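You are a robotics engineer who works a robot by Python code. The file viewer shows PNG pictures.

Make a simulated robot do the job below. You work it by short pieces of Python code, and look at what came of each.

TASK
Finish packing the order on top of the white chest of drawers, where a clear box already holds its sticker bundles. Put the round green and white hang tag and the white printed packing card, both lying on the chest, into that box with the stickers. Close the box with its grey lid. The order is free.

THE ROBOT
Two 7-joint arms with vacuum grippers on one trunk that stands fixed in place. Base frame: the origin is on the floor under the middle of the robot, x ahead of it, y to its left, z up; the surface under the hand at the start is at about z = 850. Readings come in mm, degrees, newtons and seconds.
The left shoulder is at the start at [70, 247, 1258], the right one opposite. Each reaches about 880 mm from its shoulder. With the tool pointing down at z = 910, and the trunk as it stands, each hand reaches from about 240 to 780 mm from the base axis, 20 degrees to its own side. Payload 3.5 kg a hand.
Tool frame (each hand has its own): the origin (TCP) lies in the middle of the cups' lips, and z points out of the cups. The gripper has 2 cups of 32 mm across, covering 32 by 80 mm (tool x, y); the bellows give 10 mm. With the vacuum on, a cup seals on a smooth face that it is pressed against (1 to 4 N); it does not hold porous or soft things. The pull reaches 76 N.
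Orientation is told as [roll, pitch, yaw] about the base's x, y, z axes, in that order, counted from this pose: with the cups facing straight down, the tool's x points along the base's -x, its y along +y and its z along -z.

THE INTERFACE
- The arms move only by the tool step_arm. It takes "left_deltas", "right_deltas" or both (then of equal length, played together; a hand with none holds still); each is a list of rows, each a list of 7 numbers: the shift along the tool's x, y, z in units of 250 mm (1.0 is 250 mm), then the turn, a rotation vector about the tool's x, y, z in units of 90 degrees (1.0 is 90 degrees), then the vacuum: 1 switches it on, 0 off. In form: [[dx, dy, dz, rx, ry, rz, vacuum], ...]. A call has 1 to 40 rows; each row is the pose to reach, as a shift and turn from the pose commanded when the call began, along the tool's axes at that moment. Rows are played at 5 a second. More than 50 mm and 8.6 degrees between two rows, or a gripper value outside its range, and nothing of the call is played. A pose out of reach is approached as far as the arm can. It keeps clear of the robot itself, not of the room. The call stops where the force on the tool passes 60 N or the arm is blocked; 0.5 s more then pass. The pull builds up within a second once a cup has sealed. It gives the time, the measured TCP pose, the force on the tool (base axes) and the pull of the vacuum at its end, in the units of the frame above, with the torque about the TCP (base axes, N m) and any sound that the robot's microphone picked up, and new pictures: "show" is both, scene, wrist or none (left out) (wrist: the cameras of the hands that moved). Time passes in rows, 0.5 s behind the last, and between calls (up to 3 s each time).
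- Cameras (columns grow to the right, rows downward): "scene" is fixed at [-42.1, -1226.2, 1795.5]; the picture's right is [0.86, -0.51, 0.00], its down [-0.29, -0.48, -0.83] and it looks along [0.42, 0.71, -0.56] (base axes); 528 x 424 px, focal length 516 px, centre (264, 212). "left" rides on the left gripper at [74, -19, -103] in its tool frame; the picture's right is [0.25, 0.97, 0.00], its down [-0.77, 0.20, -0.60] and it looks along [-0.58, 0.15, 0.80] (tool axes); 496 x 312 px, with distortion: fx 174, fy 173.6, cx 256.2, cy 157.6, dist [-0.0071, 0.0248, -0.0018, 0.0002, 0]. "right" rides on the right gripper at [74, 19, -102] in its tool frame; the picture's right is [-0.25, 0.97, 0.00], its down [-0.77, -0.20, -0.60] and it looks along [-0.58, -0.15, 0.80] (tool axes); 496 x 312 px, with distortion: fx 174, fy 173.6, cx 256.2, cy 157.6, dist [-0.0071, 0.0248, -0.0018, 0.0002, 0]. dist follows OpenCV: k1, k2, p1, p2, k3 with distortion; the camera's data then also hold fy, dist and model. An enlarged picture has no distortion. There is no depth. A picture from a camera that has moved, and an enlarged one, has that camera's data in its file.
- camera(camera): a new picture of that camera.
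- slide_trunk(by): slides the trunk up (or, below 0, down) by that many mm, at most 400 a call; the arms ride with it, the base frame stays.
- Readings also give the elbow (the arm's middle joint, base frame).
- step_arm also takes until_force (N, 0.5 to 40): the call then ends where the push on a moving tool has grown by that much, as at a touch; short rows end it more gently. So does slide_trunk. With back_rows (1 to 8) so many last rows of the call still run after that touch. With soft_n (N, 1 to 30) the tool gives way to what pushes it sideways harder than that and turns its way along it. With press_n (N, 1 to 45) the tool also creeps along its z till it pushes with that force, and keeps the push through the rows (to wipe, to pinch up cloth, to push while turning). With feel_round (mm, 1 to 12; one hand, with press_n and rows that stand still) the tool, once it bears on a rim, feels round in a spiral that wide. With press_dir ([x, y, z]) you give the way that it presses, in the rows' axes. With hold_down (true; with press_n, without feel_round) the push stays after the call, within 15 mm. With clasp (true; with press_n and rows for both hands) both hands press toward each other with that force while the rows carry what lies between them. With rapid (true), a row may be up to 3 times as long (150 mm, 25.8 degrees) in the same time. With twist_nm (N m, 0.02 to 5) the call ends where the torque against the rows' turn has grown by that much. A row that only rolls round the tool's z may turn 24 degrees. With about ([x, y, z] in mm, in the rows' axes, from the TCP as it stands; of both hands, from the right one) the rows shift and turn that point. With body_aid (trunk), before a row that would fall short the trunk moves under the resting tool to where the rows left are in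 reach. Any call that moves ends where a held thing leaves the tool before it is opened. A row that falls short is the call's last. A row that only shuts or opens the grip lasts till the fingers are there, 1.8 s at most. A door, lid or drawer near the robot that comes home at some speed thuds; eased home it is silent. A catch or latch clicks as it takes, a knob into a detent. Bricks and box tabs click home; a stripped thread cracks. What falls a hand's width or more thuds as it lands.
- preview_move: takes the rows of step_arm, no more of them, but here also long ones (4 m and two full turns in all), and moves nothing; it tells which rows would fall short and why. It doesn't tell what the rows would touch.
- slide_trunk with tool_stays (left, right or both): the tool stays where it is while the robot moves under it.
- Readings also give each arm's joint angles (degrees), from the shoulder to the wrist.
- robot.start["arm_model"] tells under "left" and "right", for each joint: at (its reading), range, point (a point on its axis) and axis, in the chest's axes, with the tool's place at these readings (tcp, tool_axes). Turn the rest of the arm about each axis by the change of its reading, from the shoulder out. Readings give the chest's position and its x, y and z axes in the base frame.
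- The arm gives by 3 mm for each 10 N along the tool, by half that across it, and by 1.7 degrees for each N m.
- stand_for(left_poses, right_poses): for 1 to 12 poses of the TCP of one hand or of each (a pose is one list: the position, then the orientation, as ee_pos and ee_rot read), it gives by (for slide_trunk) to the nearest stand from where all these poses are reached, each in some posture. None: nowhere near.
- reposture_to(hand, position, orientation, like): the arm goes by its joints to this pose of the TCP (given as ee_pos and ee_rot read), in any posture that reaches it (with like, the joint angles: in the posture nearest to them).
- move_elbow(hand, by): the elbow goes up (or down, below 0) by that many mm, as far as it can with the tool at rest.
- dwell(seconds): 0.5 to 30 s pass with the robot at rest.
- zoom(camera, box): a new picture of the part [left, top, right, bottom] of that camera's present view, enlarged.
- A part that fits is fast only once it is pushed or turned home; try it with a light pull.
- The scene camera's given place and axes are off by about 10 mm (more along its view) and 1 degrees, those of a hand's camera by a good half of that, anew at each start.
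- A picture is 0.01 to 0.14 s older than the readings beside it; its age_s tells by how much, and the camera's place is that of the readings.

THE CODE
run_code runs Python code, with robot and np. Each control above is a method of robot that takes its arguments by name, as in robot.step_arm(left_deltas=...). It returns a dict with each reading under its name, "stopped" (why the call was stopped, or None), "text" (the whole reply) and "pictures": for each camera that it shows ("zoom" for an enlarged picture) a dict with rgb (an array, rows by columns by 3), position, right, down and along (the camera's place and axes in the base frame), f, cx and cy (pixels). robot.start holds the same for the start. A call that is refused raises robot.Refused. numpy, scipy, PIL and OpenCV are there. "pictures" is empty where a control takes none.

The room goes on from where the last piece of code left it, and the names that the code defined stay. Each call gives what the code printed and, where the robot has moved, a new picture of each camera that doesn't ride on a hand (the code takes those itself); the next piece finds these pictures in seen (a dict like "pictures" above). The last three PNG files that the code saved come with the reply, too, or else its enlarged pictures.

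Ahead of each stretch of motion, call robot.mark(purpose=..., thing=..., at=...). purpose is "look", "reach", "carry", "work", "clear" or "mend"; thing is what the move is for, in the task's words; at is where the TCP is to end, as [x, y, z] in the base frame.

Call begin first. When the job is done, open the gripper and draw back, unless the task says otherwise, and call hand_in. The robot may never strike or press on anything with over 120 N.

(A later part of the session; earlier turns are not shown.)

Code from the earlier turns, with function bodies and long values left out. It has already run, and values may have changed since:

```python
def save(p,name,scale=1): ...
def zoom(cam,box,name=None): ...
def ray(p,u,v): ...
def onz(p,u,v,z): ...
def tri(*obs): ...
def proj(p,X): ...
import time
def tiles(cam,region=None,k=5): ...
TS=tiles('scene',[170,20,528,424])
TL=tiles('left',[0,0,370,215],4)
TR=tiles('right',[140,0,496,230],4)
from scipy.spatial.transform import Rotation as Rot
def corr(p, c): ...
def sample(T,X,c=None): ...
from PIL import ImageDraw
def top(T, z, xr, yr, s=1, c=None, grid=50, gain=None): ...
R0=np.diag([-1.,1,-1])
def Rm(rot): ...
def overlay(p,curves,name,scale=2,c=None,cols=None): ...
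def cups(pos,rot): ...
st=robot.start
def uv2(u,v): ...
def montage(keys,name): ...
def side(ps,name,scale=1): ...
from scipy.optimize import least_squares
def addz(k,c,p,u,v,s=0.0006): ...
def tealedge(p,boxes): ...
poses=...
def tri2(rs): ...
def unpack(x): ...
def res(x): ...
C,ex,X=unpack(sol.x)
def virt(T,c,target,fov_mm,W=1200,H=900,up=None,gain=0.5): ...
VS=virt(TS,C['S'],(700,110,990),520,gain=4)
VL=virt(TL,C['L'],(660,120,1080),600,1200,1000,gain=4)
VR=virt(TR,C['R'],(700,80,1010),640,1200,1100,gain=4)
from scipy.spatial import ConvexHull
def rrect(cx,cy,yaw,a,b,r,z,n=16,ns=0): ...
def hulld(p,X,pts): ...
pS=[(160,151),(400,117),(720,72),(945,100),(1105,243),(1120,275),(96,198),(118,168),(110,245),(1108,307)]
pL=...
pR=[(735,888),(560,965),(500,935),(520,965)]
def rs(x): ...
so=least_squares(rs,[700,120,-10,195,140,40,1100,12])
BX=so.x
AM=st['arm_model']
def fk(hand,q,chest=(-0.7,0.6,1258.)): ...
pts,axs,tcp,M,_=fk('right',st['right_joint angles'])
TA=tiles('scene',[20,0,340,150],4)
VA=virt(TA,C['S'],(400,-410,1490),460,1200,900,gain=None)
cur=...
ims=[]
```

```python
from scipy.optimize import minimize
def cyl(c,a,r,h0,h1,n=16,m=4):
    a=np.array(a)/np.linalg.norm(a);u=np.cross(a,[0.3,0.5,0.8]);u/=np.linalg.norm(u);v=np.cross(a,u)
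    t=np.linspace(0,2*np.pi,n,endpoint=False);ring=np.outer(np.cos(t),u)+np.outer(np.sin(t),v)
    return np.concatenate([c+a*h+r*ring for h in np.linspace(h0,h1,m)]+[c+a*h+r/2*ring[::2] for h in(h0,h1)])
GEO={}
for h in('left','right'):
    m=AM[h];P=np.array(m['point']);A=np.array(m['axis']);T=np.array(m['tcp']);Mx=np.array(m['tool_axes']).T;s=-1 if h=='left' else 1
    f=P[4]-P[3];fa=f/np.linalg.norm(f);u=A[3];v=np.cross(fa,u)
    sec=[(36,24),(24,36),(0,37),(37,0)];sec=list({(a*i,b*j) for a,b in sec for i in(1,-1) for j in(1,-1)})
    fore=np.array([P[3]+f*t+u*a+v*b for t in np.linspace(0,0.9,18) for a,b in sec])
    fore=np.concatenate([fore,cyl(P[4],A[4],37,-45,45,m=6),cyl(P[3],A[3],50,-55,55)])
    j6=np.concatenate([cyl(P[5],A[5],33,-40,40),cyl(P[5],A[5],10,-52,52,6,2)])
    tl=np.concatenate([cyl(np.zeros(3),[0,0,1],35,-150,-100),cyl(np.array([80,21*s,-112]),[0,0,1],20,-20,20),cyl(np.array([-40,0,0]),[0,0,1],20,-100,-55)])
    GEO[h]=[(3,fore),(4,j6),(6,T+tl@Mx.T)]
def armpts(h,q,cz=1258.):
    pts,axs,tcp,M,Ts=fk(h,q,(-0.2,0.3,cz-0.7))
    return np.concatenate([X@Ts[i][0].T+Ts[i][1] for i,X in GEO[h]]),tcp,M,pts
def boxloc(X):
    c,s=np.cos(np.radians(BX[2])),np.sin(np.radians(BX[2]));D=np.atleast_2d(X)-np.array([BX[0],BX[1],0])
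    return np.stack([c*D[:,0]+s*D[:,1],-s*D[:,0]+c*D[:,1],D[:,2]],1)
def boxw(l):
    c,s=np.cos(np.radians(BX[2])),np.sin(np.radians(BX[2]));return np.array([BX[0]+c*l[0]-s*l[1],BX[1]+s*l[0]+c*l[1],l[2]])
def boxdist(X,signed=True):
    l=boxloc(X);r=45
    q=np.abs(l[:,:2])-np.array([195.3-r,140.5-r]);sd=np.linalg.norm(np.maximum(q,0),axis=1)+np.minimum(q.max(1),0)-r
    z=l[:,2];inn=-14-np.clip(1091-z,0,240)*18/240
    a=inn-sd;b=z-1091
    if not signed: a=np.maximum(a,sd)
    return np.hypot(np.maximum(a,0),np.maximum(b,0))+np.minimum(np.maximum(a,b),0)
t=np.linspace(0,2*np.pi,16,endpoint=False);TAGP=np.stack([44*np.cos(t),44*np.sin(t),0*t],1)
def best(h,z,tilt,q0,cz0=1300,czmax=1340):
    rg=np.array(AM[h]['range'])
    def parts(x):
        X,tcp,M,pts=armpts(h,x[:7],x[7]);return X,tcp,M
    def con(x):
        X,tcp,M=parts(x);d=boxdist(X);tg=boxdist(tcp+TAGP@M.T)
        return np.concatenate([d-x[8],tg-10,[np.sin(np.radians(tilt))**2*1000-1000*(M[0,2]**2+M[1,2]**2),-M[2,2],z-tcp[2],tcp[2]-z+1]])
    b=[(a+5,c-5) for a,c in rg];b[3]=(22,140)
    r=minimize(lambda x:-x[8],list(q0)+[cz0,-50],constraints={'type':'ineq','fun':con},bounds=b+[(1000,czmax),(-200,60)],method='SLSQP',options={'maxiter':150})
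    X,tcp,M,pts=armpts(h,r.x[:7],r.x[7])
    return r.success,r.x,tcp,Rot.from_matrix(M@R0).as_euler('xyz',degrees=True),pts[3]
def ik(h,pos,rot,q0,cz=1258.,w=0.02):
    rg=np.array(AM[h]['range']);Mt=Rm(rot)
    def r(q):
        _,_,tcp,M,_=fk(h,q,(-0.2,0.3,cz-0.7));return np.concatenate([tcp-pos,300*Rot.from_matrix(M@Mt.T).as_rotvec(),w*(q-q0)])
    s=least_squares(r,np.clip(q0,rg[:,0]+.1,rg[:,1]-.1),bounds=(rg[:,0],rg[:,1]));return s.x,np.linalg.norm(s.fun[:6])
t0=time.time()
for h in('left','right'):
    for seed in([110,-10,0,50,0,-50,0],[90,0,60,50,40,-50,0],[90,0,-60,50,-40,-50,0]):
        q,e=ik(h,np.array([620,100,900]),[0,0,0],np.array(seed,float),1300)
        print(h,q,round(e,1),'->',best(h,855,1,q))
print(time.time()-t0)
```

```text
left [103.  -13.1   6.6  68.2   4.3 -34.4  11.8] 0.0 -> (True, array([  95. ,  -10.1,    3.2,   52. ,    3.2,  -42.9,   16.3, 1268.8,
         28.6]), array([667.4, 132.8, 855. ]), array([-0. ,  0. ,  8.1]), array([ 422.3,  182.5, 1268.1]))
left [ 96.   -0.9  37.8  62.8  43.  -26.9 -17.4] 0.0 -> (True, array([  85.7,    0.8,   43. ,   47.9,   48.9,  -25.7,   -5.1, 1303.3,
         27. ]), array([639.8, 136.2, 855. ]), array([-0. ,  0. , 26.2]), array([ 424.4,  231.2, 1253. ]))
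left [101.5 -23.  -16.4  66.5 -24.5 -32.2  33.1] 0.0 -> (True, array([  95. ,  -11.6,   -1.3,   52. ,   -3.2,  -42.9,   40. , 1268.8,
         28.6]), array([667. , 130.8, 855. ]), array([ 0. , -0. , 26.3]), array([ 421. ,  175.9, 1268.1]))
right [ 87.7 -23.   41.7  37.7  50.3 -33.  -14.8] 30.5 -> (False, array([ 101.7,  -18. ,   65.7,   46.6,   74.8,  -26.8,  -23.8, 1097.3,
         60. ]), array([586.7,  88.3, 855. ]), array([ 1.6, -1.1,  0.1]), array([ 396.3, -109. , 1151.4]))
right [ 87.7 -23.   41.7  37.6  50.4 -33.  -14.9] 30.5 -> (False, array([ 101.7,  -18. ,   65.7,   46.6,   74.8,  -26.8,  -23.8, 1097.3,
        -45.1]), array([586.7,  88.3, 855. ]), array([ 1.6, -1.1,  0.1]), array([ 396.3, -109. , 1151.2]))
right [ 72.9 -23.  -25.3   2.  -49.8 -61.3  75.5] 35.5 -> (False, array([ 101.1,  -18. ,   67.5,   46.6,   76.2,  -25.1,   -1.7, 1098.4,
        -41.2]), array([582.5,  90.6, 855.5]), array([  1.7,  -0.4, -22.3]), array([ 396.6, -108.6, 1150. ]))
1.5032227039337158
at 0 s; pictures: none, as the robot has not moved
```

```python
def maxx(h,y,z,marg=2,emin=12):
    rg=np.array(AM[h]['range']);b=[(a+marg,c-marg) for a,c in rg];b[3]=(emin,140)
    def eq(x):
        _,_,tcp,M,_=fk(h,x[:7],(-0.2,0.3,x[7]-0.7));return np.array([tcp[1]-y,tcp[2]-z,100*M[0,2],100*M[1,2]])
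    bb=None
    for seed in([100,-15,30,50,30,-60,0],[100,-20,70,70,70,-20,0]):
        r=minimize(lambda x:-fk(h,x[:7])[2][0],seed+[min(1340,z+190)],constraints={'type':'eq','fun':eq},bounds=b+[(900,1342)],method='SLSQP',options={'maxiter':200})
        if r.success and(bb is None or r.fun<bb.fun):bb=r
    return None if bb is None else (round(-bb.fun),bb.x)
for y in(-20,20,40,60,80,100,125,150,200):print('R',y,maxx('right',y,1100))
for y in(0,-50,-100,-150,-180,-200,-230,-260):print('L',y,maxx('left',y,851))
for p in([666,82,1100],[660,60,1100],[650,70,1100],[640,60,1100],[610,100,1100]):
    print(p,robot.stand_for(right_poses=[p+[0,0,-11]])['text'])
for p in([530,-201,851],[500,-190,851],[480,-190,851],[510,-80,851]):
    print(p,robot.stand_for(left_poses=[p+[0,0,0]])['text'])
```

```text
R -20 (725, array([  96.1,  -18.9,    2. ,   12. ,   -0. ,  -83.8,  126.8, 1290.6]))
R 20 (707, array([  97.3,  -21. ,    1.3,   12. ,  -14.6,  -84.7,  125.4, 1278. ]))
R 40 (643, array([ 112.3,  -21. ,   30.5,   47.8,   41.2,  -57.6,   70.8, 1309.1]))
R 60 (620, array([ 110.3,  -21. ,   39.9,   48.5,   52.8,  -50.6,   66. , 1323.3]))
R 80 (597, array([ 107.7,  -21. ,   49.8,   48.3,   63.2,  -42.6,   60.7, 1332.4]))
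R 100 (573, array([ 104. ,  -21. ,   61.2,   47.3,   73.1,  -32.3,   54.8, 1338.8]))
R 125 (538, array([  99.7,  -21. ,   74.9,   48.7,   81.9,  -19.1,   49.4, 1341.1]))
R 150 (490, array([ 102. ,  -21. ,   78.5,   59.5,   82. ,  -17.7,   49.4, 1327.9]))
R 200 (316, array([167.7, -21. ,  58.5,  70.6,  -1.3, -85.2, 118.9, 974.4]))
L 0 (717, array([  96.2,  -20.8,    2.2,   12. ,   -0. ,  -83.8, -155.7, 1041.6]))
L -50 (630, array([ 111.2,  -21. ,   35.7,   48.3,   47.8,  -53.8,  146. , 1069.1]))
L -100 (571, array([ 103.8,  -21. ,   61.8,   47.2,   73.6,  -31.7,  132.6, 1090.2]))
L -150 (488, array([ 102.2,  -21. ,   78.6,   60. ,   82. ,  -17.7,  127.1, 1078.1]))
L -180 (368, array([141. , -21. ,  75.7,  81.5,  59.9, -51.3, 148.2, 900. ]))
L -200 None
L -230 None
L -260 None
[666, 82, 1100] by: None
[660, 60, 1100] by: None
[650, 70, 1100] by: None
[640, 60, 1100] by: None
[610, 100, 1100] by: None
[530, -201, 851] by: None
[500, -190, 851] by: None
[480, -190, 851] by: None
[510, -80, 851] by: -100.0
at 0 s; pictures: scene
```

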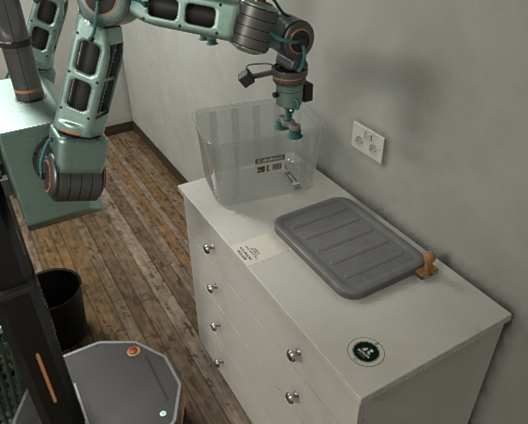

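```python
def sf(h,poses):
    return robot.stand_for(**{h+'_poses':[list(map(float,p)) for p in poses]})['by']
t0=time.time()
for y in(-20,0,15,30,45,60,80,100):
    print('R',y,[(x,sf('right',[[x,y,1100,0,0,-11]])) for x in(520,560,590,620,650,680,705)],round(time.time()-t0))
```

```text
R -20 [(520, 0.0), (560, 0.0), (590, 0.0), (620, 0.0), (650, 0.0), (680, 0.0), (705, None)] 1
R 0 [(520, 0.0), (560, None), (590, None), (620, 0.0), (650, 0.0), (680, 0.0), (705, None)] 2
R 15 [(520, 0.0), (560, None), (590, None), (620, 0.0), (650, 0.0), (680, None), (705, None)] 3
R 30 [(520, 0.0), (560, None), (590, None), (620, None), (650, 0.0), (680, None), (705, None)] 4
R 45 [(520, 0.0), (560, None), (590, None), (620, None), (650, None), (680, None), (705, None)] 5
R 60 [(520, 0.0), (560, None), (590, None), (620, None), (650, 0.0), (680, None), (705, None)] 6
R 80 [(520, 0.0), (560, None), (590, None), (620, -100.0), (650, None), (680, None), (705, None)] 7
R 100 [(520, 0.0), (560, None), (590, None), (620, None), (650, None), (680, None), (705, None)] 7
at 0 s; pictures: scene
```

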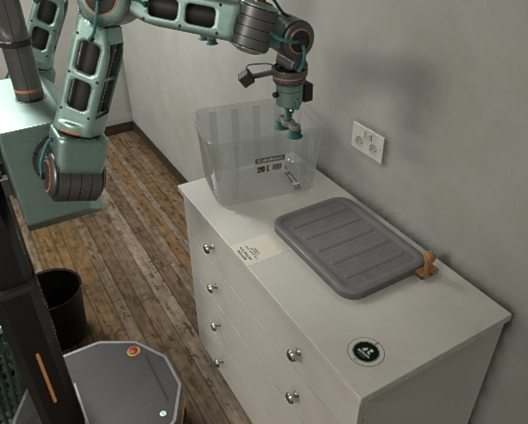

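```python
for y in(20,40,60,75,90):print('R0',y,maxx('right',y,1100,0,5))
def bestat(h,pos,yaw,q0,cz=None,signed=False,marg=3):
    rg=np.array(AM[h]['range']);Mt=Rm([0,0,yaw])
    def con(x):
        X,tcp,M,_=armpts(h,x[:7],x[7]);return boxdist(X,signed)-x[8]
    def eq(x):
        _,_,tcp,M,_=fk(h,x[:7],(-0.2,0.3,x[7]-0.7));return np.concatenate([tcp-pos,100*Rot.from_matrix(M@Mt.T).as_rotvec()])
    b=[(a+marg,c-marg) for a,c in rg];b[3]=(20,140)
    q,e=ik(h,np.array(pos),[0,0,yaw],np.array(q0,float),cz or 1200)
    r=minimize(lambda x:-x[8],list(q)+[cz or 1200,0],constraints=[{'type':'ineq','fun':con},{'type':'eq','fun':eq}],bounds=b+[(cz or 1000,cz or 1342),(-200,200)],method='SLSQP',options={'maxiter':150})
    return r.success,r.x,fk(h,r.x[:7],(0,0,r.x[7]))[0][3]
for p in([510,-50],[510,-70],[510,-90],[530,-70],[530,-90],[500,-100],[490,-60],[490,-80],[490,-110]):
    print(p,bestat('left',np.array(p+[851.]),0,[100,-20,40,60,40,-30,30]))
print(robot.preview_move(right_deltas=[[-60/250,226/250,480/250,0,0,0,0]]))
```

```text
R0 20 (710, array([  95.4,  -22.5,    2.1,   10.3,   -0. ,  -84.7,  126.6, 1290.6]))
R0 40 (699, array([  96.3,  -23. ,    1.4,   10.4,  -12.5,  -85.3,  125.7, 1281.5]))
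R0 60 (634, array([ 114.6,  -23. ,   29.8,   48.5,   38. ,  -59.7,   72.7, 1294.9]))
R0 75 (615, array([ 112.6,  -23. ,   37.4,   49.2,   48.3,  -53.7,   68.3, 1311.5]))
R0 90 (596, array([ 110.5,  -23. ,   44.8,   49.3,   57. ,  -47.8,   64.1, 1321.7]))
[510, -50] (True, array([ 111. ,  -18.4,   35.5,   82.5,   30.2,  -26.4,   15.6, 1199.7,
         17. ]), array([ 390. ,  117.1, 1295.7]))
[510, -70] (True, array([ 108.6,  -19.3,   39.1,   78.6,   35.5,  -27. ,   13.3, 1200. ,
         36.3]), array([ 391. ,  110.5, 1282.7]))
[510, -90] (True, array([  78.5,  -19.8,   53.6,   49.6,   57.8,  -11.5,  -13.8, 1328.4,
         57.7]), array([ 387.4,  102.6, 1245.4]))
[530, -70] (True, array([ 107.6,  -19.8,   37.8,   73.8,   35.6,  -30. ,   10.9, 1197.4,
         32.2]), array([ 391.5,  108.1, 1273.8]))
[530, -90] (True, array([  83.6,  -20. ,   52.9,   50.2,   58.3,  -16.5,  -13.1, 1291.1,
         52.4]), array([ 392.9,  101.4, 1236.3]))
[500, -100] (True, array([ 115.6,  -20. ,   46.2,   79.3,   40.5,  -32.4,   14.4, 1132.5,
         67.8]), array([ 374.9,  103.6, 1255.1]))
[490, -60] (True, array([ 121.8,  -20. ,   36. ,   89.6,   24.2,  -30. ,   23. , 1143.7,
         33.2]), array([ 363.1,  107.5, 1295.8]))
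[490, -80] (True, array([ 118.6,  -20. ,   40.8,   85.7,   31.4,  -30.4,   20. , 1144.7,
         51.7]), array([ 369.8,  105.6, 1281.4]))
[490, -110] (True, array([ 121.9,  -20. ,   48.9,   81.3,   40.4,  -36.5,   16.7, 1086.4,
         80.1]), array([ 358.8,  102.7, 1242.3]))
{'stopped': None, 'text': 'every row is in reach', 'every row is in reach': '', 'pictures': {}}
at 0 s; pictures: scene
```

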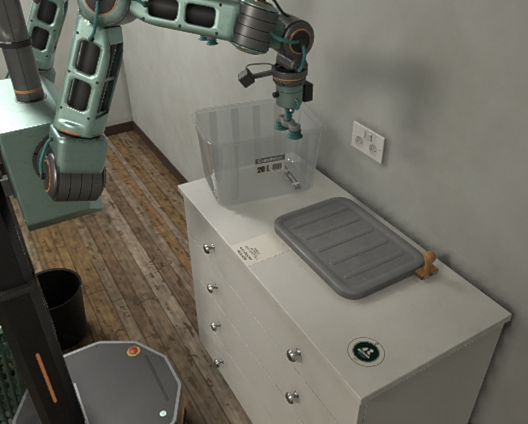

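```python
def lowest(h,q0,cz0,cl=12):
    rg=np.array(AM[h]['range'])
    def con(x):
        X,tcp,M,_=armpts(h,x[:7],x[7]);return np.concatenate([boxdist(X)-cl,boxdist(tcp+TAGP@M.T)-8])
    b=[(a+1,c-1) for a,c in rg];b[3]=(12,140)
    r=minimize(lambda x:fk(h,x[:7],(0,0,x[7]))[2][2],list(q0)+[cz0],constraints={'type':'ineq','fun':con},bounds=b+[(1000,1343)],method='SLSQP',options={'maxiter':200})
    X,tcp,M,pts=armpts(h,r.x[:7],r.x[7]);return r.success,r.x,tcp,np.degrees(np.arccos(-M[2,2]))
for seed in([104,-21,61,47,73,-32,0],[95,-22,70,45,60,-10,0],[90,-22,30,30,0,-40,0],[95,-22,85,45,70,0,90]):print(lowest('right',seed,1330))
```

```text
(True, array([  80.3,  -22. ,   81.6,   25.4,   74.4,   -0.4,   99. , 1232.6]), array([593.1, 101.2, 862.1]), np.float64(5.441392318944419))
(True, array([  79.7,  -22. ,   81.6,   25.1,   73.3,   -0.4,   24.9, 1237.2]), array([594. , 103.6, 862.1]), np.float64(6.152496145870209))
(True, array([  83.7,  -22. ,   79.3,   22. ,   64.3,    0.3,  -76.2, 1207. ]), array([664.7, 107.9, 876.6]), np.float64(18.141582384963044))
code18:8: RuntimeWarning: invalid value encountered in arccos
  X,tcp,M,pts=armpts(h,r.x[:7],r.x[7]);return r.success,r.x,tcp,np.degrees(np.arccos(-M[2,2]))
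(True, array([  52. ,  107.9,  119.9,   95.3,   82.3,  -10.3, -156.6, 1330.1]), array([ 255.2, -684. , 1099. ]), np.float64(nan))
at 0 s; pictures: none, as the robot has not moved
```

```python
def lowest(h,q0,cz0,cl=12,marg=2,emin=25):
    rg=np.array(AM[h]['range'])
    def con(x):
        X,tcp,M,_=armpts(h,x[:7],x[7]);return np.concatenate([boxdist(X)-cl,boxdist(tcp+TAGP@M.T)-10])
    b=[(a+marg,c-marg) for a,c in rg];b[3]=(emin,140)
    r=minimize(lambda x:fk(h,x[:7],(0,0,x[7]))[2][2],list(q0)+[cz0],constraints={'type':'ineq','fun':con},bounds=b+[(1000,1343)],method='SLSQP',options={'maxiter':200})
    X,tcp,M,pts=armpts(h,r.x[:7],r.x[7]);return r.success,r.x,tcp,Rot.from_matrix(M@R0).as_euler('xyz',degrees=True)
for cl in(12,18,25):
  for marg in(1,3,5):
    print(cl,marg,lowest('right',[80,-21,81,27,74,0,0],1235,cl,marg))
def rel(p0,r0,p,r,vac=0):
    M0=Rm(r0);M=Rm(r) if np.ndim(r)==1 else r
    return [float(v) for v in list(M0.T@(np.array(p,float)-p0)/250)+list(Rot.from_matrix(M0.T@M).as_rotvec(degrees=True)/90)+[vac]]
# mirrored test with the left arm, whose way is free of the other hand
p0=np.array(st['left_ee_pos']);r0=st['left_ee_rot']
for wp in ([([520,-20,1150],[0,0,0]),([560,-50,1150],[0,0,0]),([590,-60,1130],[0,0,0]),([604,-73,1130],[0,0,0]),([604,-73,1095],[0,0,0])],
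           [([520,-20,1150],[0,0,0]),([595,-100,1130],[-4,-6,0])]+[([595,-100,z],[-4,-6,0]) for z in(1050,1000,960,930,900,880,860)]):
    print(robot.preview_move(left_deltas=[rel(p0,r0,*w) for w in wp])['text'])
```

```text
12 1 (True, array([  79.7,  -22. ,   81.6,   25.1,   73.3,   -0.3,   24.8, 1237.2]), array([594.1, 103.6, 862.1]), array([  5.4,   2.9, -66.9]))
12 3 (True, array([  81.3,  -20. ,   82. ,   30.2,   73.9,   -0.5,   28.6, 1225.6]), array([593.1, 104.8, 863.3]), array([  5.6,   3.3, -67.6]))
12 5 (True, array([  83.4,  -18. ,   83.2,   35.3,   74.6,   -0.2,   34.5, 1207.8]), array([593.6, 107.7, 865.7]), array([  6.2,   4.3, -70.5]))
18 1 (True, array([  82.2,  -22. ,   82.1,   25.8,   72.4,   -1.4,   36.1, 1221.8]), array([606.8, 114.3, 871.4]), array([  7.3,   5.3, -77.2]))
18 3 (True, array([  83.3,  -20. ,   82.3,   30.6,   71.6,   -1.5,   46.1, 1214.9]), array([607.1, 118. , 873. ]), array([  7.1,   7.4, -84.3]))
18 5 (True, array([  84.3,  -18. ,   83.1,   35.3,   70.1,   -1.1,   46.5, 1206.8]), array([609.3, 125.2, 876.5]), array([  8.7,   9. , -81.9]))
25 1 (True, array([  83.5,  -22. ,   81.1,   26.2,   67.6,   -3.3,   26.7, 1220.9]), array([623.8, 132.2, 884.8]), array([ 12.7,   6.3, -66.3]))
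25 3 (True, array([  83.9,  -20. ,   82.7,   30.3,   66. ,   -1.7,   32.4, 1216.2]), array([626.9, 139. , 887.5]), array([ 14. ,   8.7, -70. ]))
25 5 (True, array([  84.5,  -18. ,   83.3,   34.7,   64. ,   -1.2,   34.6, 1212.4]), array([629. , 146.6, 892.6]), array([ 15.8,  10.6, -69.7]))
left hand would fall short: row 4 (row 4: the arm would meet the robot's body; short by 10.0 mm and 0.0 degrees; another posture of the arm reaches the last pose; with body_aid the robot looks for a place from which the rows are in reach)
every row is in reach
at 0 s; pictures: scene
```

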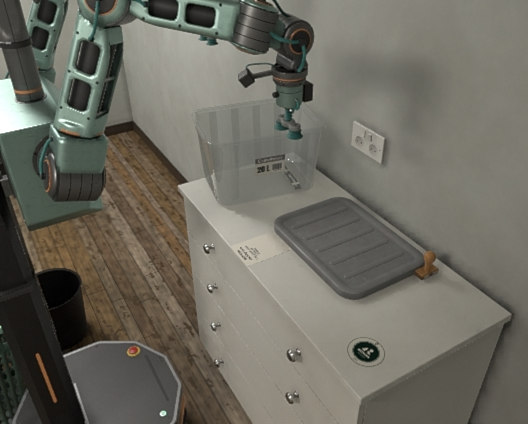

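```python
from scipy.spatial.transform import Slerp
from scipy.ndimage import gaussian_filter1d
cur=dict(st)
def upd(r):
    for k,v in r.items():
        if k!='pictures':cur[k]=v
    return r
def pose(h):return np.array(cur[h+'_ee_pos'],float),list(cur[h+'_ee_rot'])
def asM(r):return Rm(r) if np.ndim(r)==1 else np.array(r)
def path(wps,vmax=44,wmax=7.0,n=None,acc=3):
    # wps: (pos,rot[,blend]); corners rounded; returns [(pos,M)] at 5 Hz
    P=[np.array(w[0],float) for w in wps];Rs=Rot.from_matrix([asM(w[1]) for w in wps]);B=[w[2] if len(w)>2 else 40 for w in wps]
    Ln=[max(np.linalg.norm(P[i+1]-P[i]),1e-3) for i in range(len(P)-1)]
    Q=[np.append(P[i],i) for i in range(len(P))];D=[Q[0]]
    for i in range(1,len(P)):
        if i==len(P)-1:D+=list(np.linspace(D[-1],Q[i],60)[1:]);break
        fa=min(B[i]/Ln[i-1],0.5 if i>1 else 0.9);fb=min(B[i]/Ln[i],0.5 if i<len(P)-2 else 0.9)
        a=Q[i]+(Q[i-1]-Q[i])*fa;b=Q[i]+(Q[i+1]-Q[i])*fb
        D+=list(np.linspace(D[-1],a,60)[1:])+[(1-t)**2*a+2*t*(1-t)*Q[i]+t*t*b for t in np.linspace(0,1,40)[1:]]
    D=np.array(D);sl=Slerp(np.arange(len(P)),Rs);RR=sl(np.clip(D[:,3],0,len(P)-1))
    ds=np.maximum(np.linalg.norm(np.diff(D[:,:3],axis=0),axis=1)/vmax,np.degrees((RR[1:]*RR[:-1].inv()).magnitude())/wmax)+1e-9
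    s=np.concatenate([[0],np.cumsum(ds)])
    def prof(n):
        k=np.arange(n)+0.5;return np.sin(np.clip(np.minimum(k,n-k)/acc,0,1)*np.pi/2)
    if n is None:
        n=2
        while prof(n).sum()<s[-1]:n+=1
    u=np.cumsum(prof(n));u=u/u[-1]*s[-1]
    E=np.stack([np.interp(u,s,D[:,j]) for j in range(4)],1)
    return [(e[:3],sl(np.clip(e[3],0,len(P)-1)).as_matrix()) for e in E]
def rows(h,wps,vac,**k):
    p,r=pose(h);return [rel(p,r,a,M,vac) for a,M in path([(p,r)]+list(wps),**k)]
def rep(r,hs=('right',)):
    upd(r);print('t',r['time_s'],'stopped',r['stopped'],'chest',r.get('chest position'))
    for h in hs:print(h,*[f"{k}={r.get(h+'_'+k)}" for k in('ee_pos','ee_rot','wrist_force','torque','pull','joint angles')])
    ex=[l for l in r['text'].split('\n') if not l.startswith(('left_','right_','time_s','trunk travel','chest'))]
    if ex:print(ex)
TAG=np.array([547.5,-655.5,851.])
rr=rows('right',[(TAG+[0,0,110],[0,0,-40],70),(TAG+[0,0,14],[0,0,-40])],0)
rl=rows('left',[([500,330,1340],[0,0,0])],0,n=len(rr))
print(len(rr),robot.preview_move(left_deltas=rl,right_deltas=rr)['text'])
robot.mark(purpose='reach',thing='hang tag',at=TAG.tolist())
rep(robot.step_arm(left_deltas=rl,right_deltas=rr),('left','right'))
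# hand camera corrections in the tool frame
CT={c:np.concatenate([poses[c][1].T@C[c][:3],poses[c][1].T@C[c][3:]]) for c in 'LR'}
def cc(h):
    M=Rm(cur[h+'_ee_rot']);t=CT[h[0].upper()];return np.concatenate([M@t[:3],M@t[3:]])
Z=zoom('right',[150,60,366,196])
im=top([Z],851,(480,620),(-730,-580),5,c=cc('right'),grid=10);im.save('z1.png')
```

```text
15 every row is in reach
t 4.1 stopped None chest [-0.8, 0.5, 1258.0]
left ee_pos=[500.5, 330.3, 1340.6] ee_rot=[-0.1, 0.0, -0.1] wrist_force=[0.4, 0.1, -0.1] torque=[0.0, -0.02, 0.02] pull=0.0 joint angles=[166.6, 0.1, -15.7, 93.9, -12.2, -72.8, -3.7]
right ee_pos=[547.4, -654.0, 863.8] ee_rot=[0.0, -0.1, -40.0] wrist_force=[0.2, 0.0, -0.4] torque=[0.0, -0.02, 0.0] pull=0.0 joint angles=[94.4, 37.8, -15.2, 44.9, -18.4, -47.1, 15.1]
["left joints allow a turn about the tool's z of: [210.0, -230.0]", "right joints allow a turn about the tool's z of: [230.0, -220.0]"]
at 4 s; pictures: scene, z1.png
```

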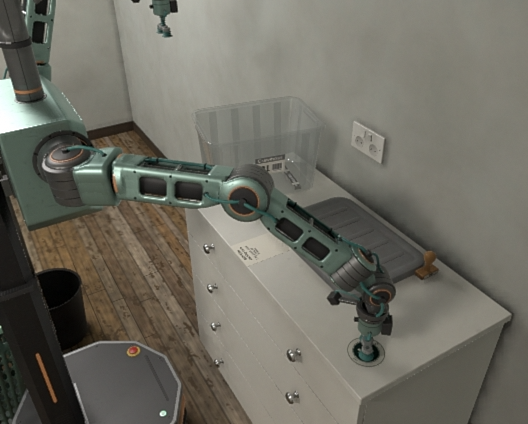

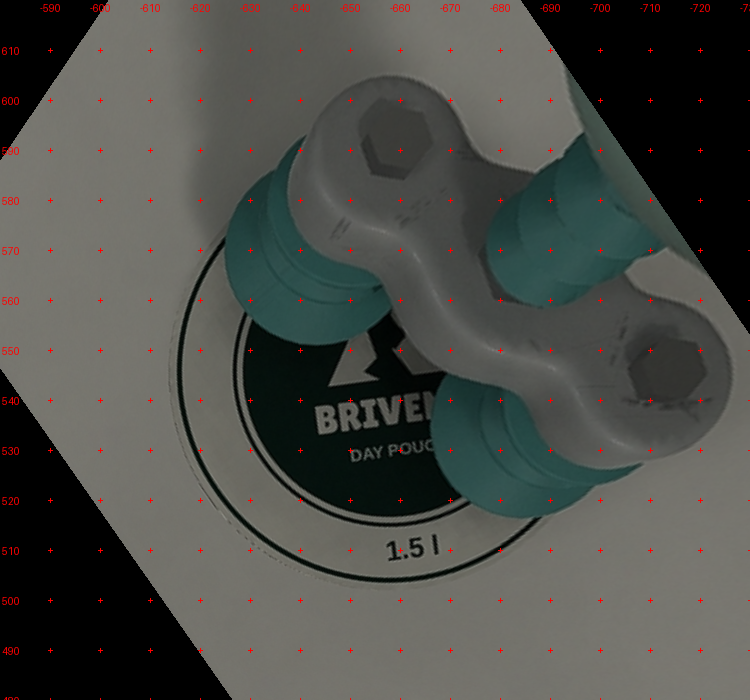

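```python
TS2=tiles('scene',[180,85,335,220],6)
TL2=tiles('left',[60,0,330,230],4);cL2=cc('left')
def touch(h,target,rot,vac,f=3,step=3,lead=2):
    p,r=pose(h);target=np.array(target,float);n=int(np.ceil((p[2]-target[2])/step));out=[]
    for i in range(1,n+1):
        k=min(1,i/lead);q=p+(target-p)*np.array([k,k,i/n]);out.append(rel(p,r,q,rot,vac))
    return robot.step_arm(**{h+'_deltas':out},until_force=f)
rep(touch('right',[546.3,-657,845],[0,0,-40],1))
VS2=virt(TS2,C['S'],(700,110,990),520,gain=4);VL2=virt(TL2,cL2,(660,150,1080),650,1200,1000,gain=4)
ring=rrect(*BX[:7],n=5,ns=15)
overlay(VS2,[ring],'z1.png',1);overlay(VL2,[ring],'z2.png',1)
```

```text
t 6.2 stopped stopped in row 7 (right hand): the force on the tool changed by as much as was asked; the commanded pose now lies on the row's line, as far along as the tool got chest [-0.9, 0.7, 1258.0]
right ee_pos=[546.4, -658.3, 850.8] ee_rot=[0.0, -0.1, -40.0] wrist_force=[0.3, 0.3, 0.1] torque=[0.03, 0.01, 0.0] pull=8.0 joint angles=[90.8, 38.6, -12.7, 41.1, -18.4, -48.0, 15.2]
["right joints allow a turn about the tool's z of: [220.0, -220.0]", "stopped in row 7 (right hand): the force on the tool changed by as much as was asked; the commanded pose now lies on the row's line, as far along as the tool got"]
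at 6 s; pictures: scene, z1.png, z2.png
```

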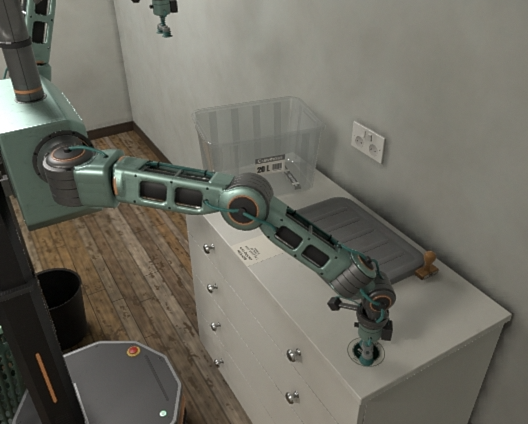

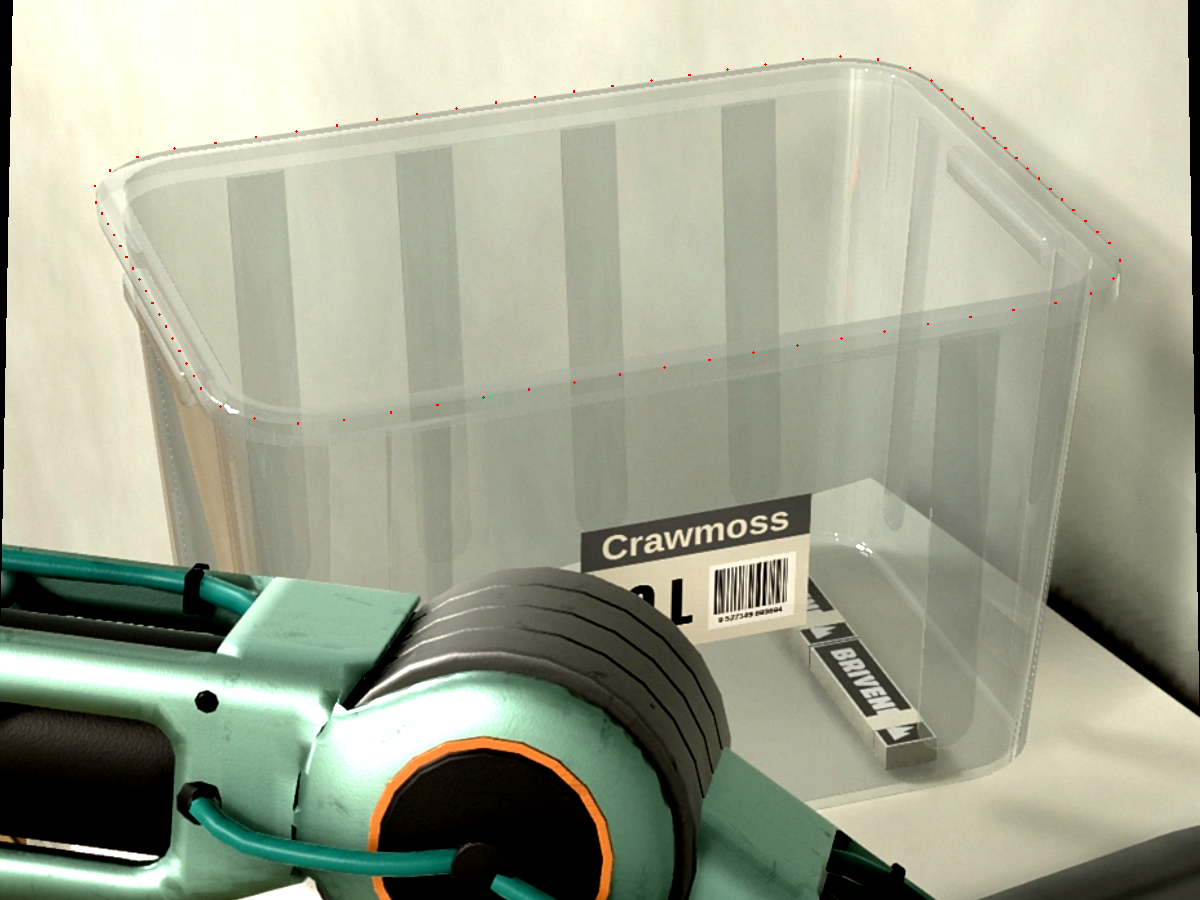

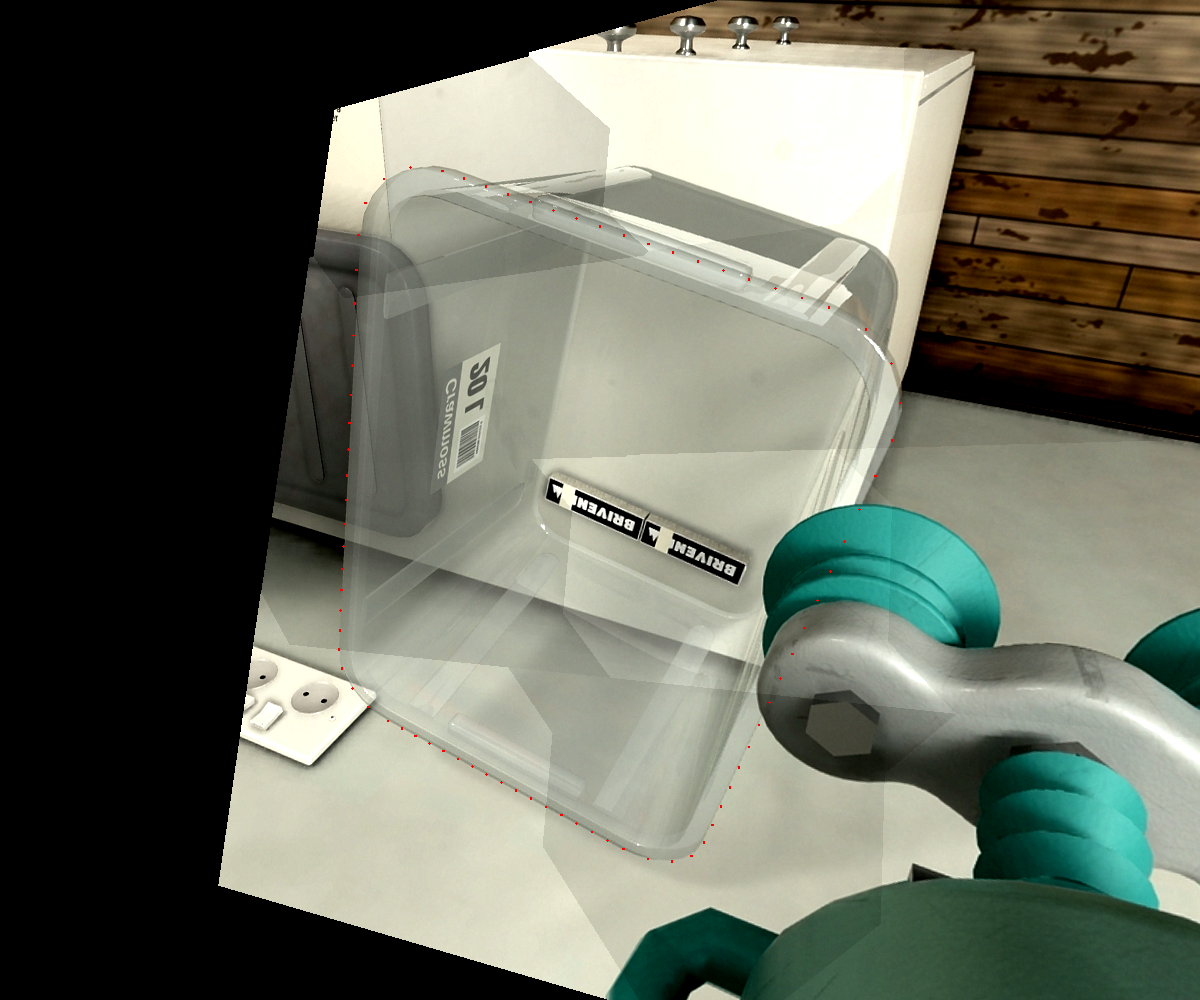

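```python
rep(robot.dwell(seconds=0.5))
print('fk check',armpts('right',cur['right_joint angles'])[1])
def swivel(h,pos,rot,cz=1258.,j3s=range(20,125,10),seed=(95,-20,0,50,60,-15,30)):
    Mt=asM(rot);out=[];rg=np.array(AM[h]['range'])
    for j3 in j3s:
        def r(x):
            q=np.insert(x,2,j3);_,_,tcp,M,_=fk(h,q,(-0.2,0.3,cz-0.7));return np.concatenate([tcp-pos,300*Rot.from_matrix(M@Mt.T).as_rotvec()])
        s=least_squares(r,np.delete(np.array(seed,float),2),method='lm',max_nfev=150);q=np.insert(s.x,2,j3)
        if np.linalg.norm(s.fun)<0.5 and (q>=rg[:,0]).all() and (q<=rg[:,1]).all():
            out.append((q,boxdist(armpts(h,q,cz)[0]).min()))
    return out
def lean(tilt,az,yaw):
    # tool z leans by tilt toward azimuth az
    a=np.radians(az);ax=np.array([np.sin(a),-np.cos(a),0])
    return Rot.from_rotvec(ax*np.radians(tilt)).as_matrix()@Rm([0,0,yaw])
for cz in(1258,1220):
  for z in(1120,1000,930,890,872):
    print(cz,z)
    for q,c in swivel('right',np.array([602,112,z]),lean(9,45,-90),cz):print('   ',q,round(c))
```

```text
t 6.7 stopped None chest [-0.8, 0.7, 1258.0]
right ee_pos=[546.3, -658.3, 850.8] ee_rot=[0.0, -0.1, -40.0] wrist_force=[-0.1, -0.5, 0.1] torque=[0.02, 0.04, -0.02] pull=8.1 joint angles=[90.8, 38.6, -12.7, 41.1, -18.4, -48.0, 15.2]
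fk check [ 546.4 -656.9  849.8]
1258 1120
    [129.3 -23.   30.   65.1  13.6 -51.4 113.8] 81
    [125.7 -20.3  40.   62.4  32.3 -49.4 100.4] 81
    [121.1 -18.7  50.   57.6  50.  -45.3  87.1] 81
    [116.  -18.3  60.   51.   65.1 -38.9  75.1] 81
    [111.3 -18.8  70.   43.7  76.6 -30.5  65.1] 81
1258 1000
    [111.9 -20.9  40.   61.   35.4 -36.8  96.6] 22
    [107.4 -18.6  50.   57.1  49.2 -32.1  85.7] 22
    [102.8 -17.3  60.   52.3  60.7 -25.6  76. ] 22
    [ 98.3 -16.8  70.   47.3  69.8 -17.7  67.7] 22
    [ 94.3 -16.8  80.   42.4  76.6  -8.7  60.8] 22
    [ 90.8 -17.2  90.   37.9  81.6   0.9  55.2] 22
1258 930
    [101.7 -21.7  40.   55.3  38.4 -31.3  91.8] 17
    [ 97.6 -19.7  50.   51.1  50.2 -26.2  81.2] 17
    [ 93.4 -18.6  60.   46.3  59.9 -19.5  71.7] 17
    [ 89.4 -18.2  70.   41.4  67.4 -11.7  63.4] 17
    [ 85.9 -18.2  80.   36.8  72.8  -2.9  56.3] 17
    [ 82.9 -18.5  90.   32.8  76.5   6.4  50.2] 17
    [ 80.2 -18.8 100.   29.6  79.   16.1  44.8] 17
    [ 77.8 -19.1 110.   27.4  80.4  26.1  40.1] 17
    [ 75.3 -19.3 120.   26.2  81.   36.3  35.7] 17
1258 890
    [ 95.2 -22.4  40.   49.9  40.3 -28.9  87.9] 2
    [ 91.3 -20.9  50.   45.3  51.  -23.6  77.3] 3
    [ 87.4 -20.2  60.   40.1  59.6 -16.9  67.6] 10
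    [ 83.9 -20.1  70.   34.8  66.   -9.2  59. ] 14
    [ 81.  -20.4  80.   29.9  70.3  -0.6  51.4] 14
    [ 78.5 -20.7  90.   26.   73.    8.4  44.8] 12
    [ 76.4 -20.8 100.   23.3  74.3  17.8  39.1] 11
    [ 74.2 -20.5 110.   22.2  74.8  27.6  34. ] 6
    [ 71.8 -20.1 120.   22.5  74.7  37.7  29.4] 0
1258 872
    [ 92.  -22.9  40.   46.7  41.2 -28.1  85.8] -7
    [ 88.2 -21.7  50.   41.7  51.4 -22.7  75. ] -3
    [ 84.5 -21.3  60.   36.1  59.5 -16.1  65.1] 0
    [ 81.2 -21.6  70.   30.3  65.3  -8.4  56.2] 6
    [ 78.6 -22.2  80.   25.   69.1  -0.1  48.2] 12
    [ 76.5 -22.7  90.   20.7  71.1   8.7  41.2] 10
    [ 74.8 -22.6 100.   18.5  71.8  18.   35.4] 5
    [ 72.9 -21.8 110.   18.4  71.8  27.7  30.4] -3
    [ 70.4 -20.8 120.   19.9  71.4  37.8  25.8] -15
1220 1120
    [132.5 -22.6  30.   63.7  12.1 -55.9 114.9] 81
    [129.1 -20.4  40.   60.7  32.5 -54.1 100.1] 81
    [124.3 -19.4  50.   54.9  52.2 -50.1  85.1] 81
    [118.9 -20.   60.   46.2  69.3 -43.6  70.9] 81
    [113.9 -22.1  70.   35.1  82.3 -34.5  58.4] 81
1220 1000
    [116.8 -20.6  40.   62.6  34.1 -40.4  98.5] 22
    [112.2 -18.4  50.   58.5  48.9 -35.9  87.1] 22
    [107.4 -17.2  60.   53.5  61.4 -29.5  77. ] 22
    [102.8 -16.8  70.   48.1  71.3 -21.5  68.5] 22
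    [ 98.7 -16.9  80.   42.9  78.7 -12.4  61.5] 22
1220 930
    [107.4 -21.2  40.   58.9  36.7 -34.1  94.7] 17
    [103.1 -19.   50.   54.9  49.6 -29.2  84. ] 17
    [ 98.6 -17.7  60.   50.2  60.3 -22.6  74.5] 17
    [ 94.3 -17.2  70.   45.3  68.7 -14.7  66.2] 17
    [ 90.5 -17.2  80.   40.6  74.9  -5.9  59.3] 17
    [ 87.2 -17.5  90.   36.4  79.4   3.6  53.4] 17
    [ 84.2 -18.  100.   32.8  82.5  13.6  48.4] 17
1220 890
    [101.4 -21.7  40.   55.1  38.5 -31.1  91.6] -2
    [ 97.3 -19.8  50.   50.9  50.2 -26.   81.1] 3
    [ 93.1 -18.7  60.   46.1  59.9 -19.4  71.6] 7
    [ 89.2 -18.2  70.   41.2  67.3 -11.5  63.3] 14
    [ 85.7 -18.3  80.   36.5  72.7  -2.8  56.1] 14
    [ 82.7 -18.6  90.   32.5  76.4   6.5  49.9] 14
    [ 80.  -18.9 100.   29.4  78.7  16.2  44.6] 10
    [ 77.6 -19.1 110.   27.2  80.1  26.2  39.8] -3
    [ 75.1 -19.3 120.   26.   80.8  36.4  35.5] -15
1220 872
    [ 98.5 -22.   40.   52.8  39.3 -30.   89.9] -9
    [ 94.5 -20.2  50.   48.5  50.6 -24.8  79.4] -3
    [ 90.5 -19.3  60.   43.5  59.7 -18.1  69.9] 0
    [ 86.7 -19.   70.   38.5  66.7 -10.3  61.5] 5
    [ 83.5 -19.1  80.   33.9  71.6  -1.6  54.1] 13
    [ 80.7 -19.4  90.   29.9  74.8   7.6  47.8] 12
    [ 78.2 -19.6 100.   27.   76.8  17.2  42.2] 0
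    [ 75.9 -19.7 110.   25.2  77.8  27.   37.3] -13
    [ 73.5 -19.6 120.   24.6  78.   37.1  32.8] -24
at 7 s; pictures: scene
```

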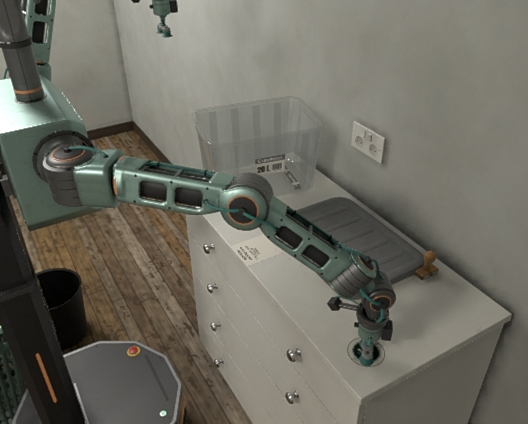

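```python
MB=lean(10,45,-105)
wp=[([548,-650,950],[0,0,-42],60),([555,-90,1150],lean(7,45,-90),120),([600,110,1150],MB,35),([603,113,1105],MB)]
rr=rows('right',wp,1);p,r=pose('right')
dn=[rel(p,r,[605,115,z],MB,1) for z in(1060,1010,960,920,890,872)]
print(len(rr),robot.preview_move(right_deltas=rr+dn)['text'])
for pos,M in(([605,115,872],MB),([600,110,872],lean(8,45,-105)),([610,120,876],lean(12,45,-105)),([596,106,866],lean(7,45,-105))):
    print(pos,boxloc(pos),boxdist(np.array(pos)+TAGP@M.T).min())
    for q,c in swivel('right',np.array(pos),M,1258,range(50,115,10)):print('   ',q,round(c))
```

```text
24 every row is in reach
[605, 115, 872] [[-98.8 -28.8 872. ]] 22.064467004242456
    [ 88.1 -21.7  50.   41.6  50.5 -22.2  90.2] -2
    [ 84.4 -21.2  60.   36.1  58.5 -15.7  80.3] 0
    [ 81.2 -21.5  70.   30.4  64.3  -8.2  71.3] 6
    [ 78.5 -22.1  80.   25.2  68.    0.1  63.3] 12
    [ 76.5 -22.5  90.   21.1  70.    8.8  56.2] 11
    [ 74.7 -22.4 100.   19.   70.8  17.9  50.3] 5
    [ 72.7 -21.6 110.   18.9  70.8  27.6  45.1] -4
[600, 110, 872] [[-102.8  -34.6  872. ]] 18.092941019877454
    [ 88.  -22.1  50.   40.8  52.7 -23.5  89.3] -3
    [ 84.3 -21.9  60.   34.8  60.8 -16.8  79.2] 1
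    [ 81.  -22.4  70.   28.4  66.6  -9.   70.1] 7
[610, 120, 876] [[-94.9 -22.9 876. ]] 26.351128976362197
    [ 88.8 -21.1  50.   43.   48.3 -21.   91.5] -2
    [ 85.1 -20.4  60.   38.   56.3 -14.7  81.8] 0
    [ 81.8 -20.4  70.   33.   62.2  -7.4  72.9] 7
    [ 79.  -20.6  80.   28.5  66.1   0.7  65. ] 14
    [ 76.7 -20.9  90.   24.9  68.5   9.3  58. ] 12
    [ 74.6 -20.8 100.   22.8  69.5  18.4  51.8] 4
    [ 72.3 -20.2 110.   22.3  69.7  27.9  46.2] -3
[596, 106, 866] [[-106.   -39.3  866. ]] 14.474523795257404
    [ 87.4 -22.1  50.   40.6  53.5 -23.5  88.7] -5
    [ 83.6 -21.9  60.   34.5  61.6 -16.6  78.7] -1
    [ 80.4 -22.5  70.   28.1  67.3  -8.8  69.6] 5
    [ 72.9 -23.  110.   15.4  72.6  27.7  44.3] -7
at 7 s; pictures: scene
```

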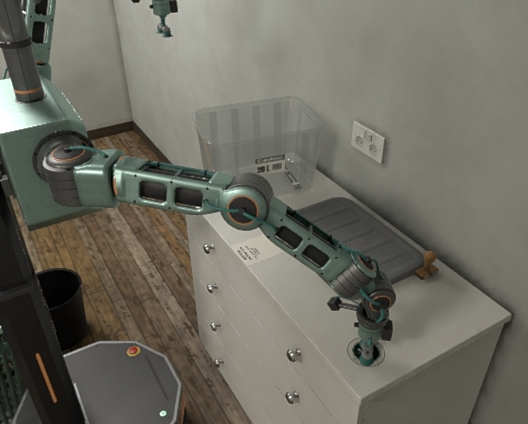

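```python
MB=lean(11,45,-105)
wp=[([548,-650,950],[0,0,-42],60),([555,-90,1150],lean(8,45,-92),120),([605,116,1150],MB,45),([607,118,1085],MB,10),([607,118,980],MB)]
rr=rows('right',wp,1,vmax=40)
t=robot.preview_move(right_deltas=rr)['text'];print(len(rr),t)
if t.startswith('every'):
    robot.mark(purpose='carry',thing='hang tag',at=[607,118,874])
    rep(robot.step_arm(right_deltas=rr))
    print('elbow',cur['right_elbow'],'clear',boxdist(armpts('right',cur['right_joint angles'],cur['chest position'][2])[0]).min())
    zoom('scene',[150,50,350,215],'z1.png');save(zoom('left',[60,0,330,200]),'z2.png',2);save(robot.camera(camera='right')['pictures']['right'],'z3.png',2)
```

```text
29 every row is in reach
t 14.1 stopped None chest [-0.7, 0.8, 1258.2]
right ee_pos=[609.1, 116.8, 981.2] ee_rot=[5.3, 9.7, -104.5] wrist_force=[-0.3, 0.5, -0.7] torque=[0.01, 0.03, -0.02] pull=8.0 joint angles=[106.6, -19.4, 45.5, 57.5, 41.8, -31.4, 105.0]
["right joints allow a turn about the tool's z of: [110.0, -40.0]"]
elbow [392.3, -103.6, 1329.1] clear 23.91142611112458
at 14 s; pictures: scene, z1.png, z2.png, z3.png
```

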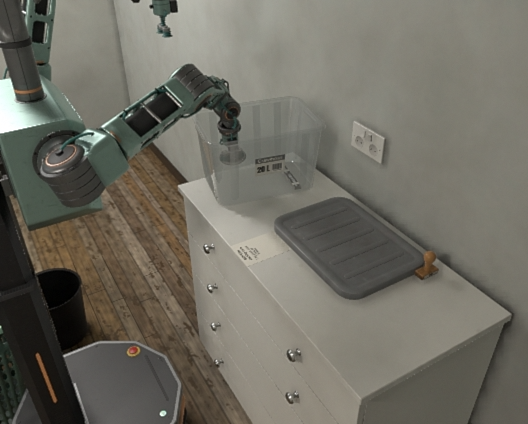

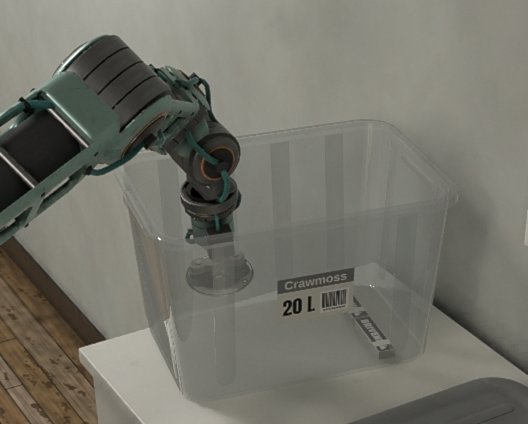

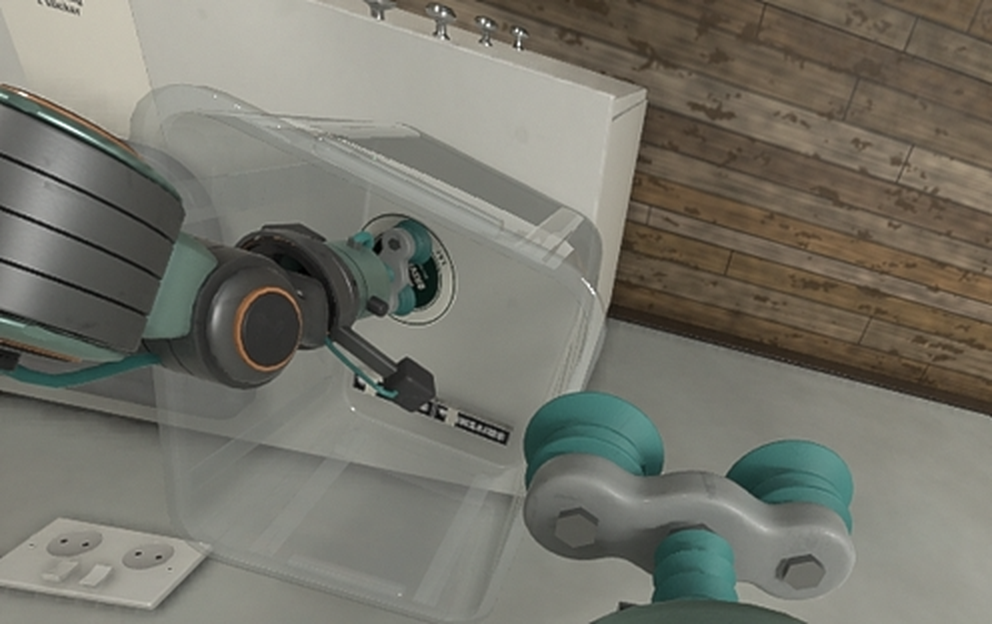

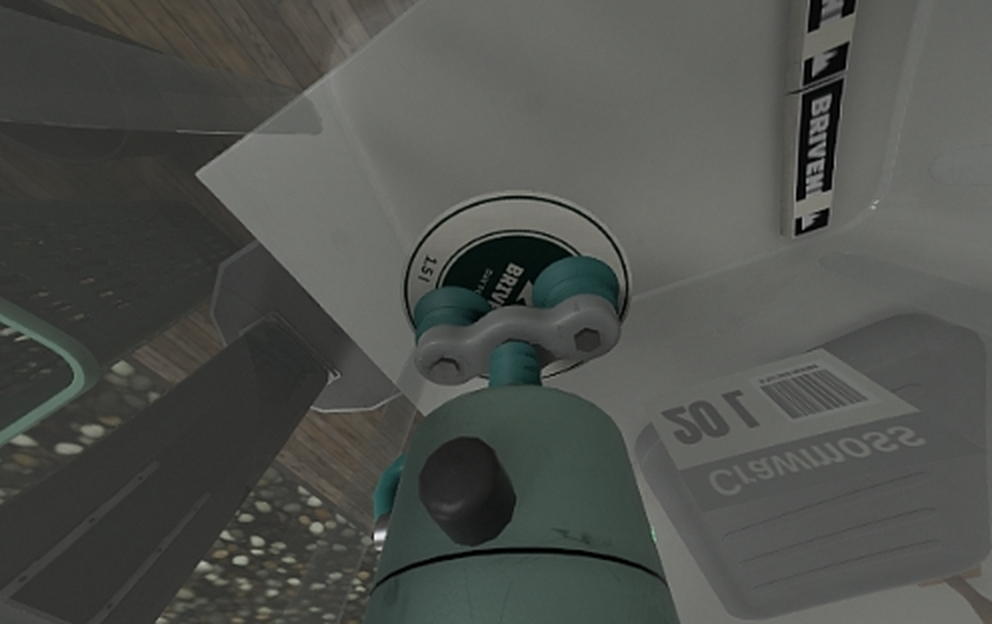

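```python
for q,c in swivel('right',np.array([608,117,981]),MB,1258,range(45,100,5)):print('   ',q,round(c),fk('right',q)[0][3])
X=armpts('right',cur['right_joint angles'])[0]
a=zoom('scene',[140,55,290,175]);b=zoom('left',[0,10,240,161])
overlay(a,[X],'z1.png',2,c=C['S']);overlay(b,[X],'z2.png',2,c=cc('left'))
```

```text
[106.8 -19.6  45.   57.8  41.5 -31.4 105.5] 24 [ 390.4 -105.3 1332.5]
    [104.6 -18.6  50.   55.8  47.7 -28.9 100.3] 24 [ 394.4 -109.4 1322.5]
    [102.4 -17.8  55.   53.6  53.4 -25.9  95.4] 24 [ 397.5 -112.4 1312.1]
    [100.2 -17.2  60.   51.3  58.5 -22.6  90.8] 24 [ 399.9 -114.4 1301.6]
    [ 98.  -16.8  65.   49.   63.  -18.9  86.4] 24 [ 401.5 -115.5 1291.4]
    [ 95.8 -16.6  70.   46.6  67.  -14.9  82.5] 24 [ 402.4 -115.9 1281.6]
    [ 93.8 -16.5  75.   44.3  70.5 -10.7  78.8] 24 [ 402.9 -115.6 1272.4]
    [ 91.9 -16.6  80.   42.1  73.5  -6.3  75.4] 24 [ 402.8 -114.9 1263.9]
    [ 90.1 -16.7  85.   40.   76.1  -1.6  72.3] 24 [ 402.5 -113.9 1256.2]
    [ 88.4 -16.9  90.   38.   78.3   3.1  69.4] 24 [ 401.9 -112.7 1249.1]
    [ 86.9 -17.1  95.   36.1  80.1   8.   66.8] 24 [ 401.1 -111.4 1242.7]
at 14 s; pictures: z1.png, z2.png
```

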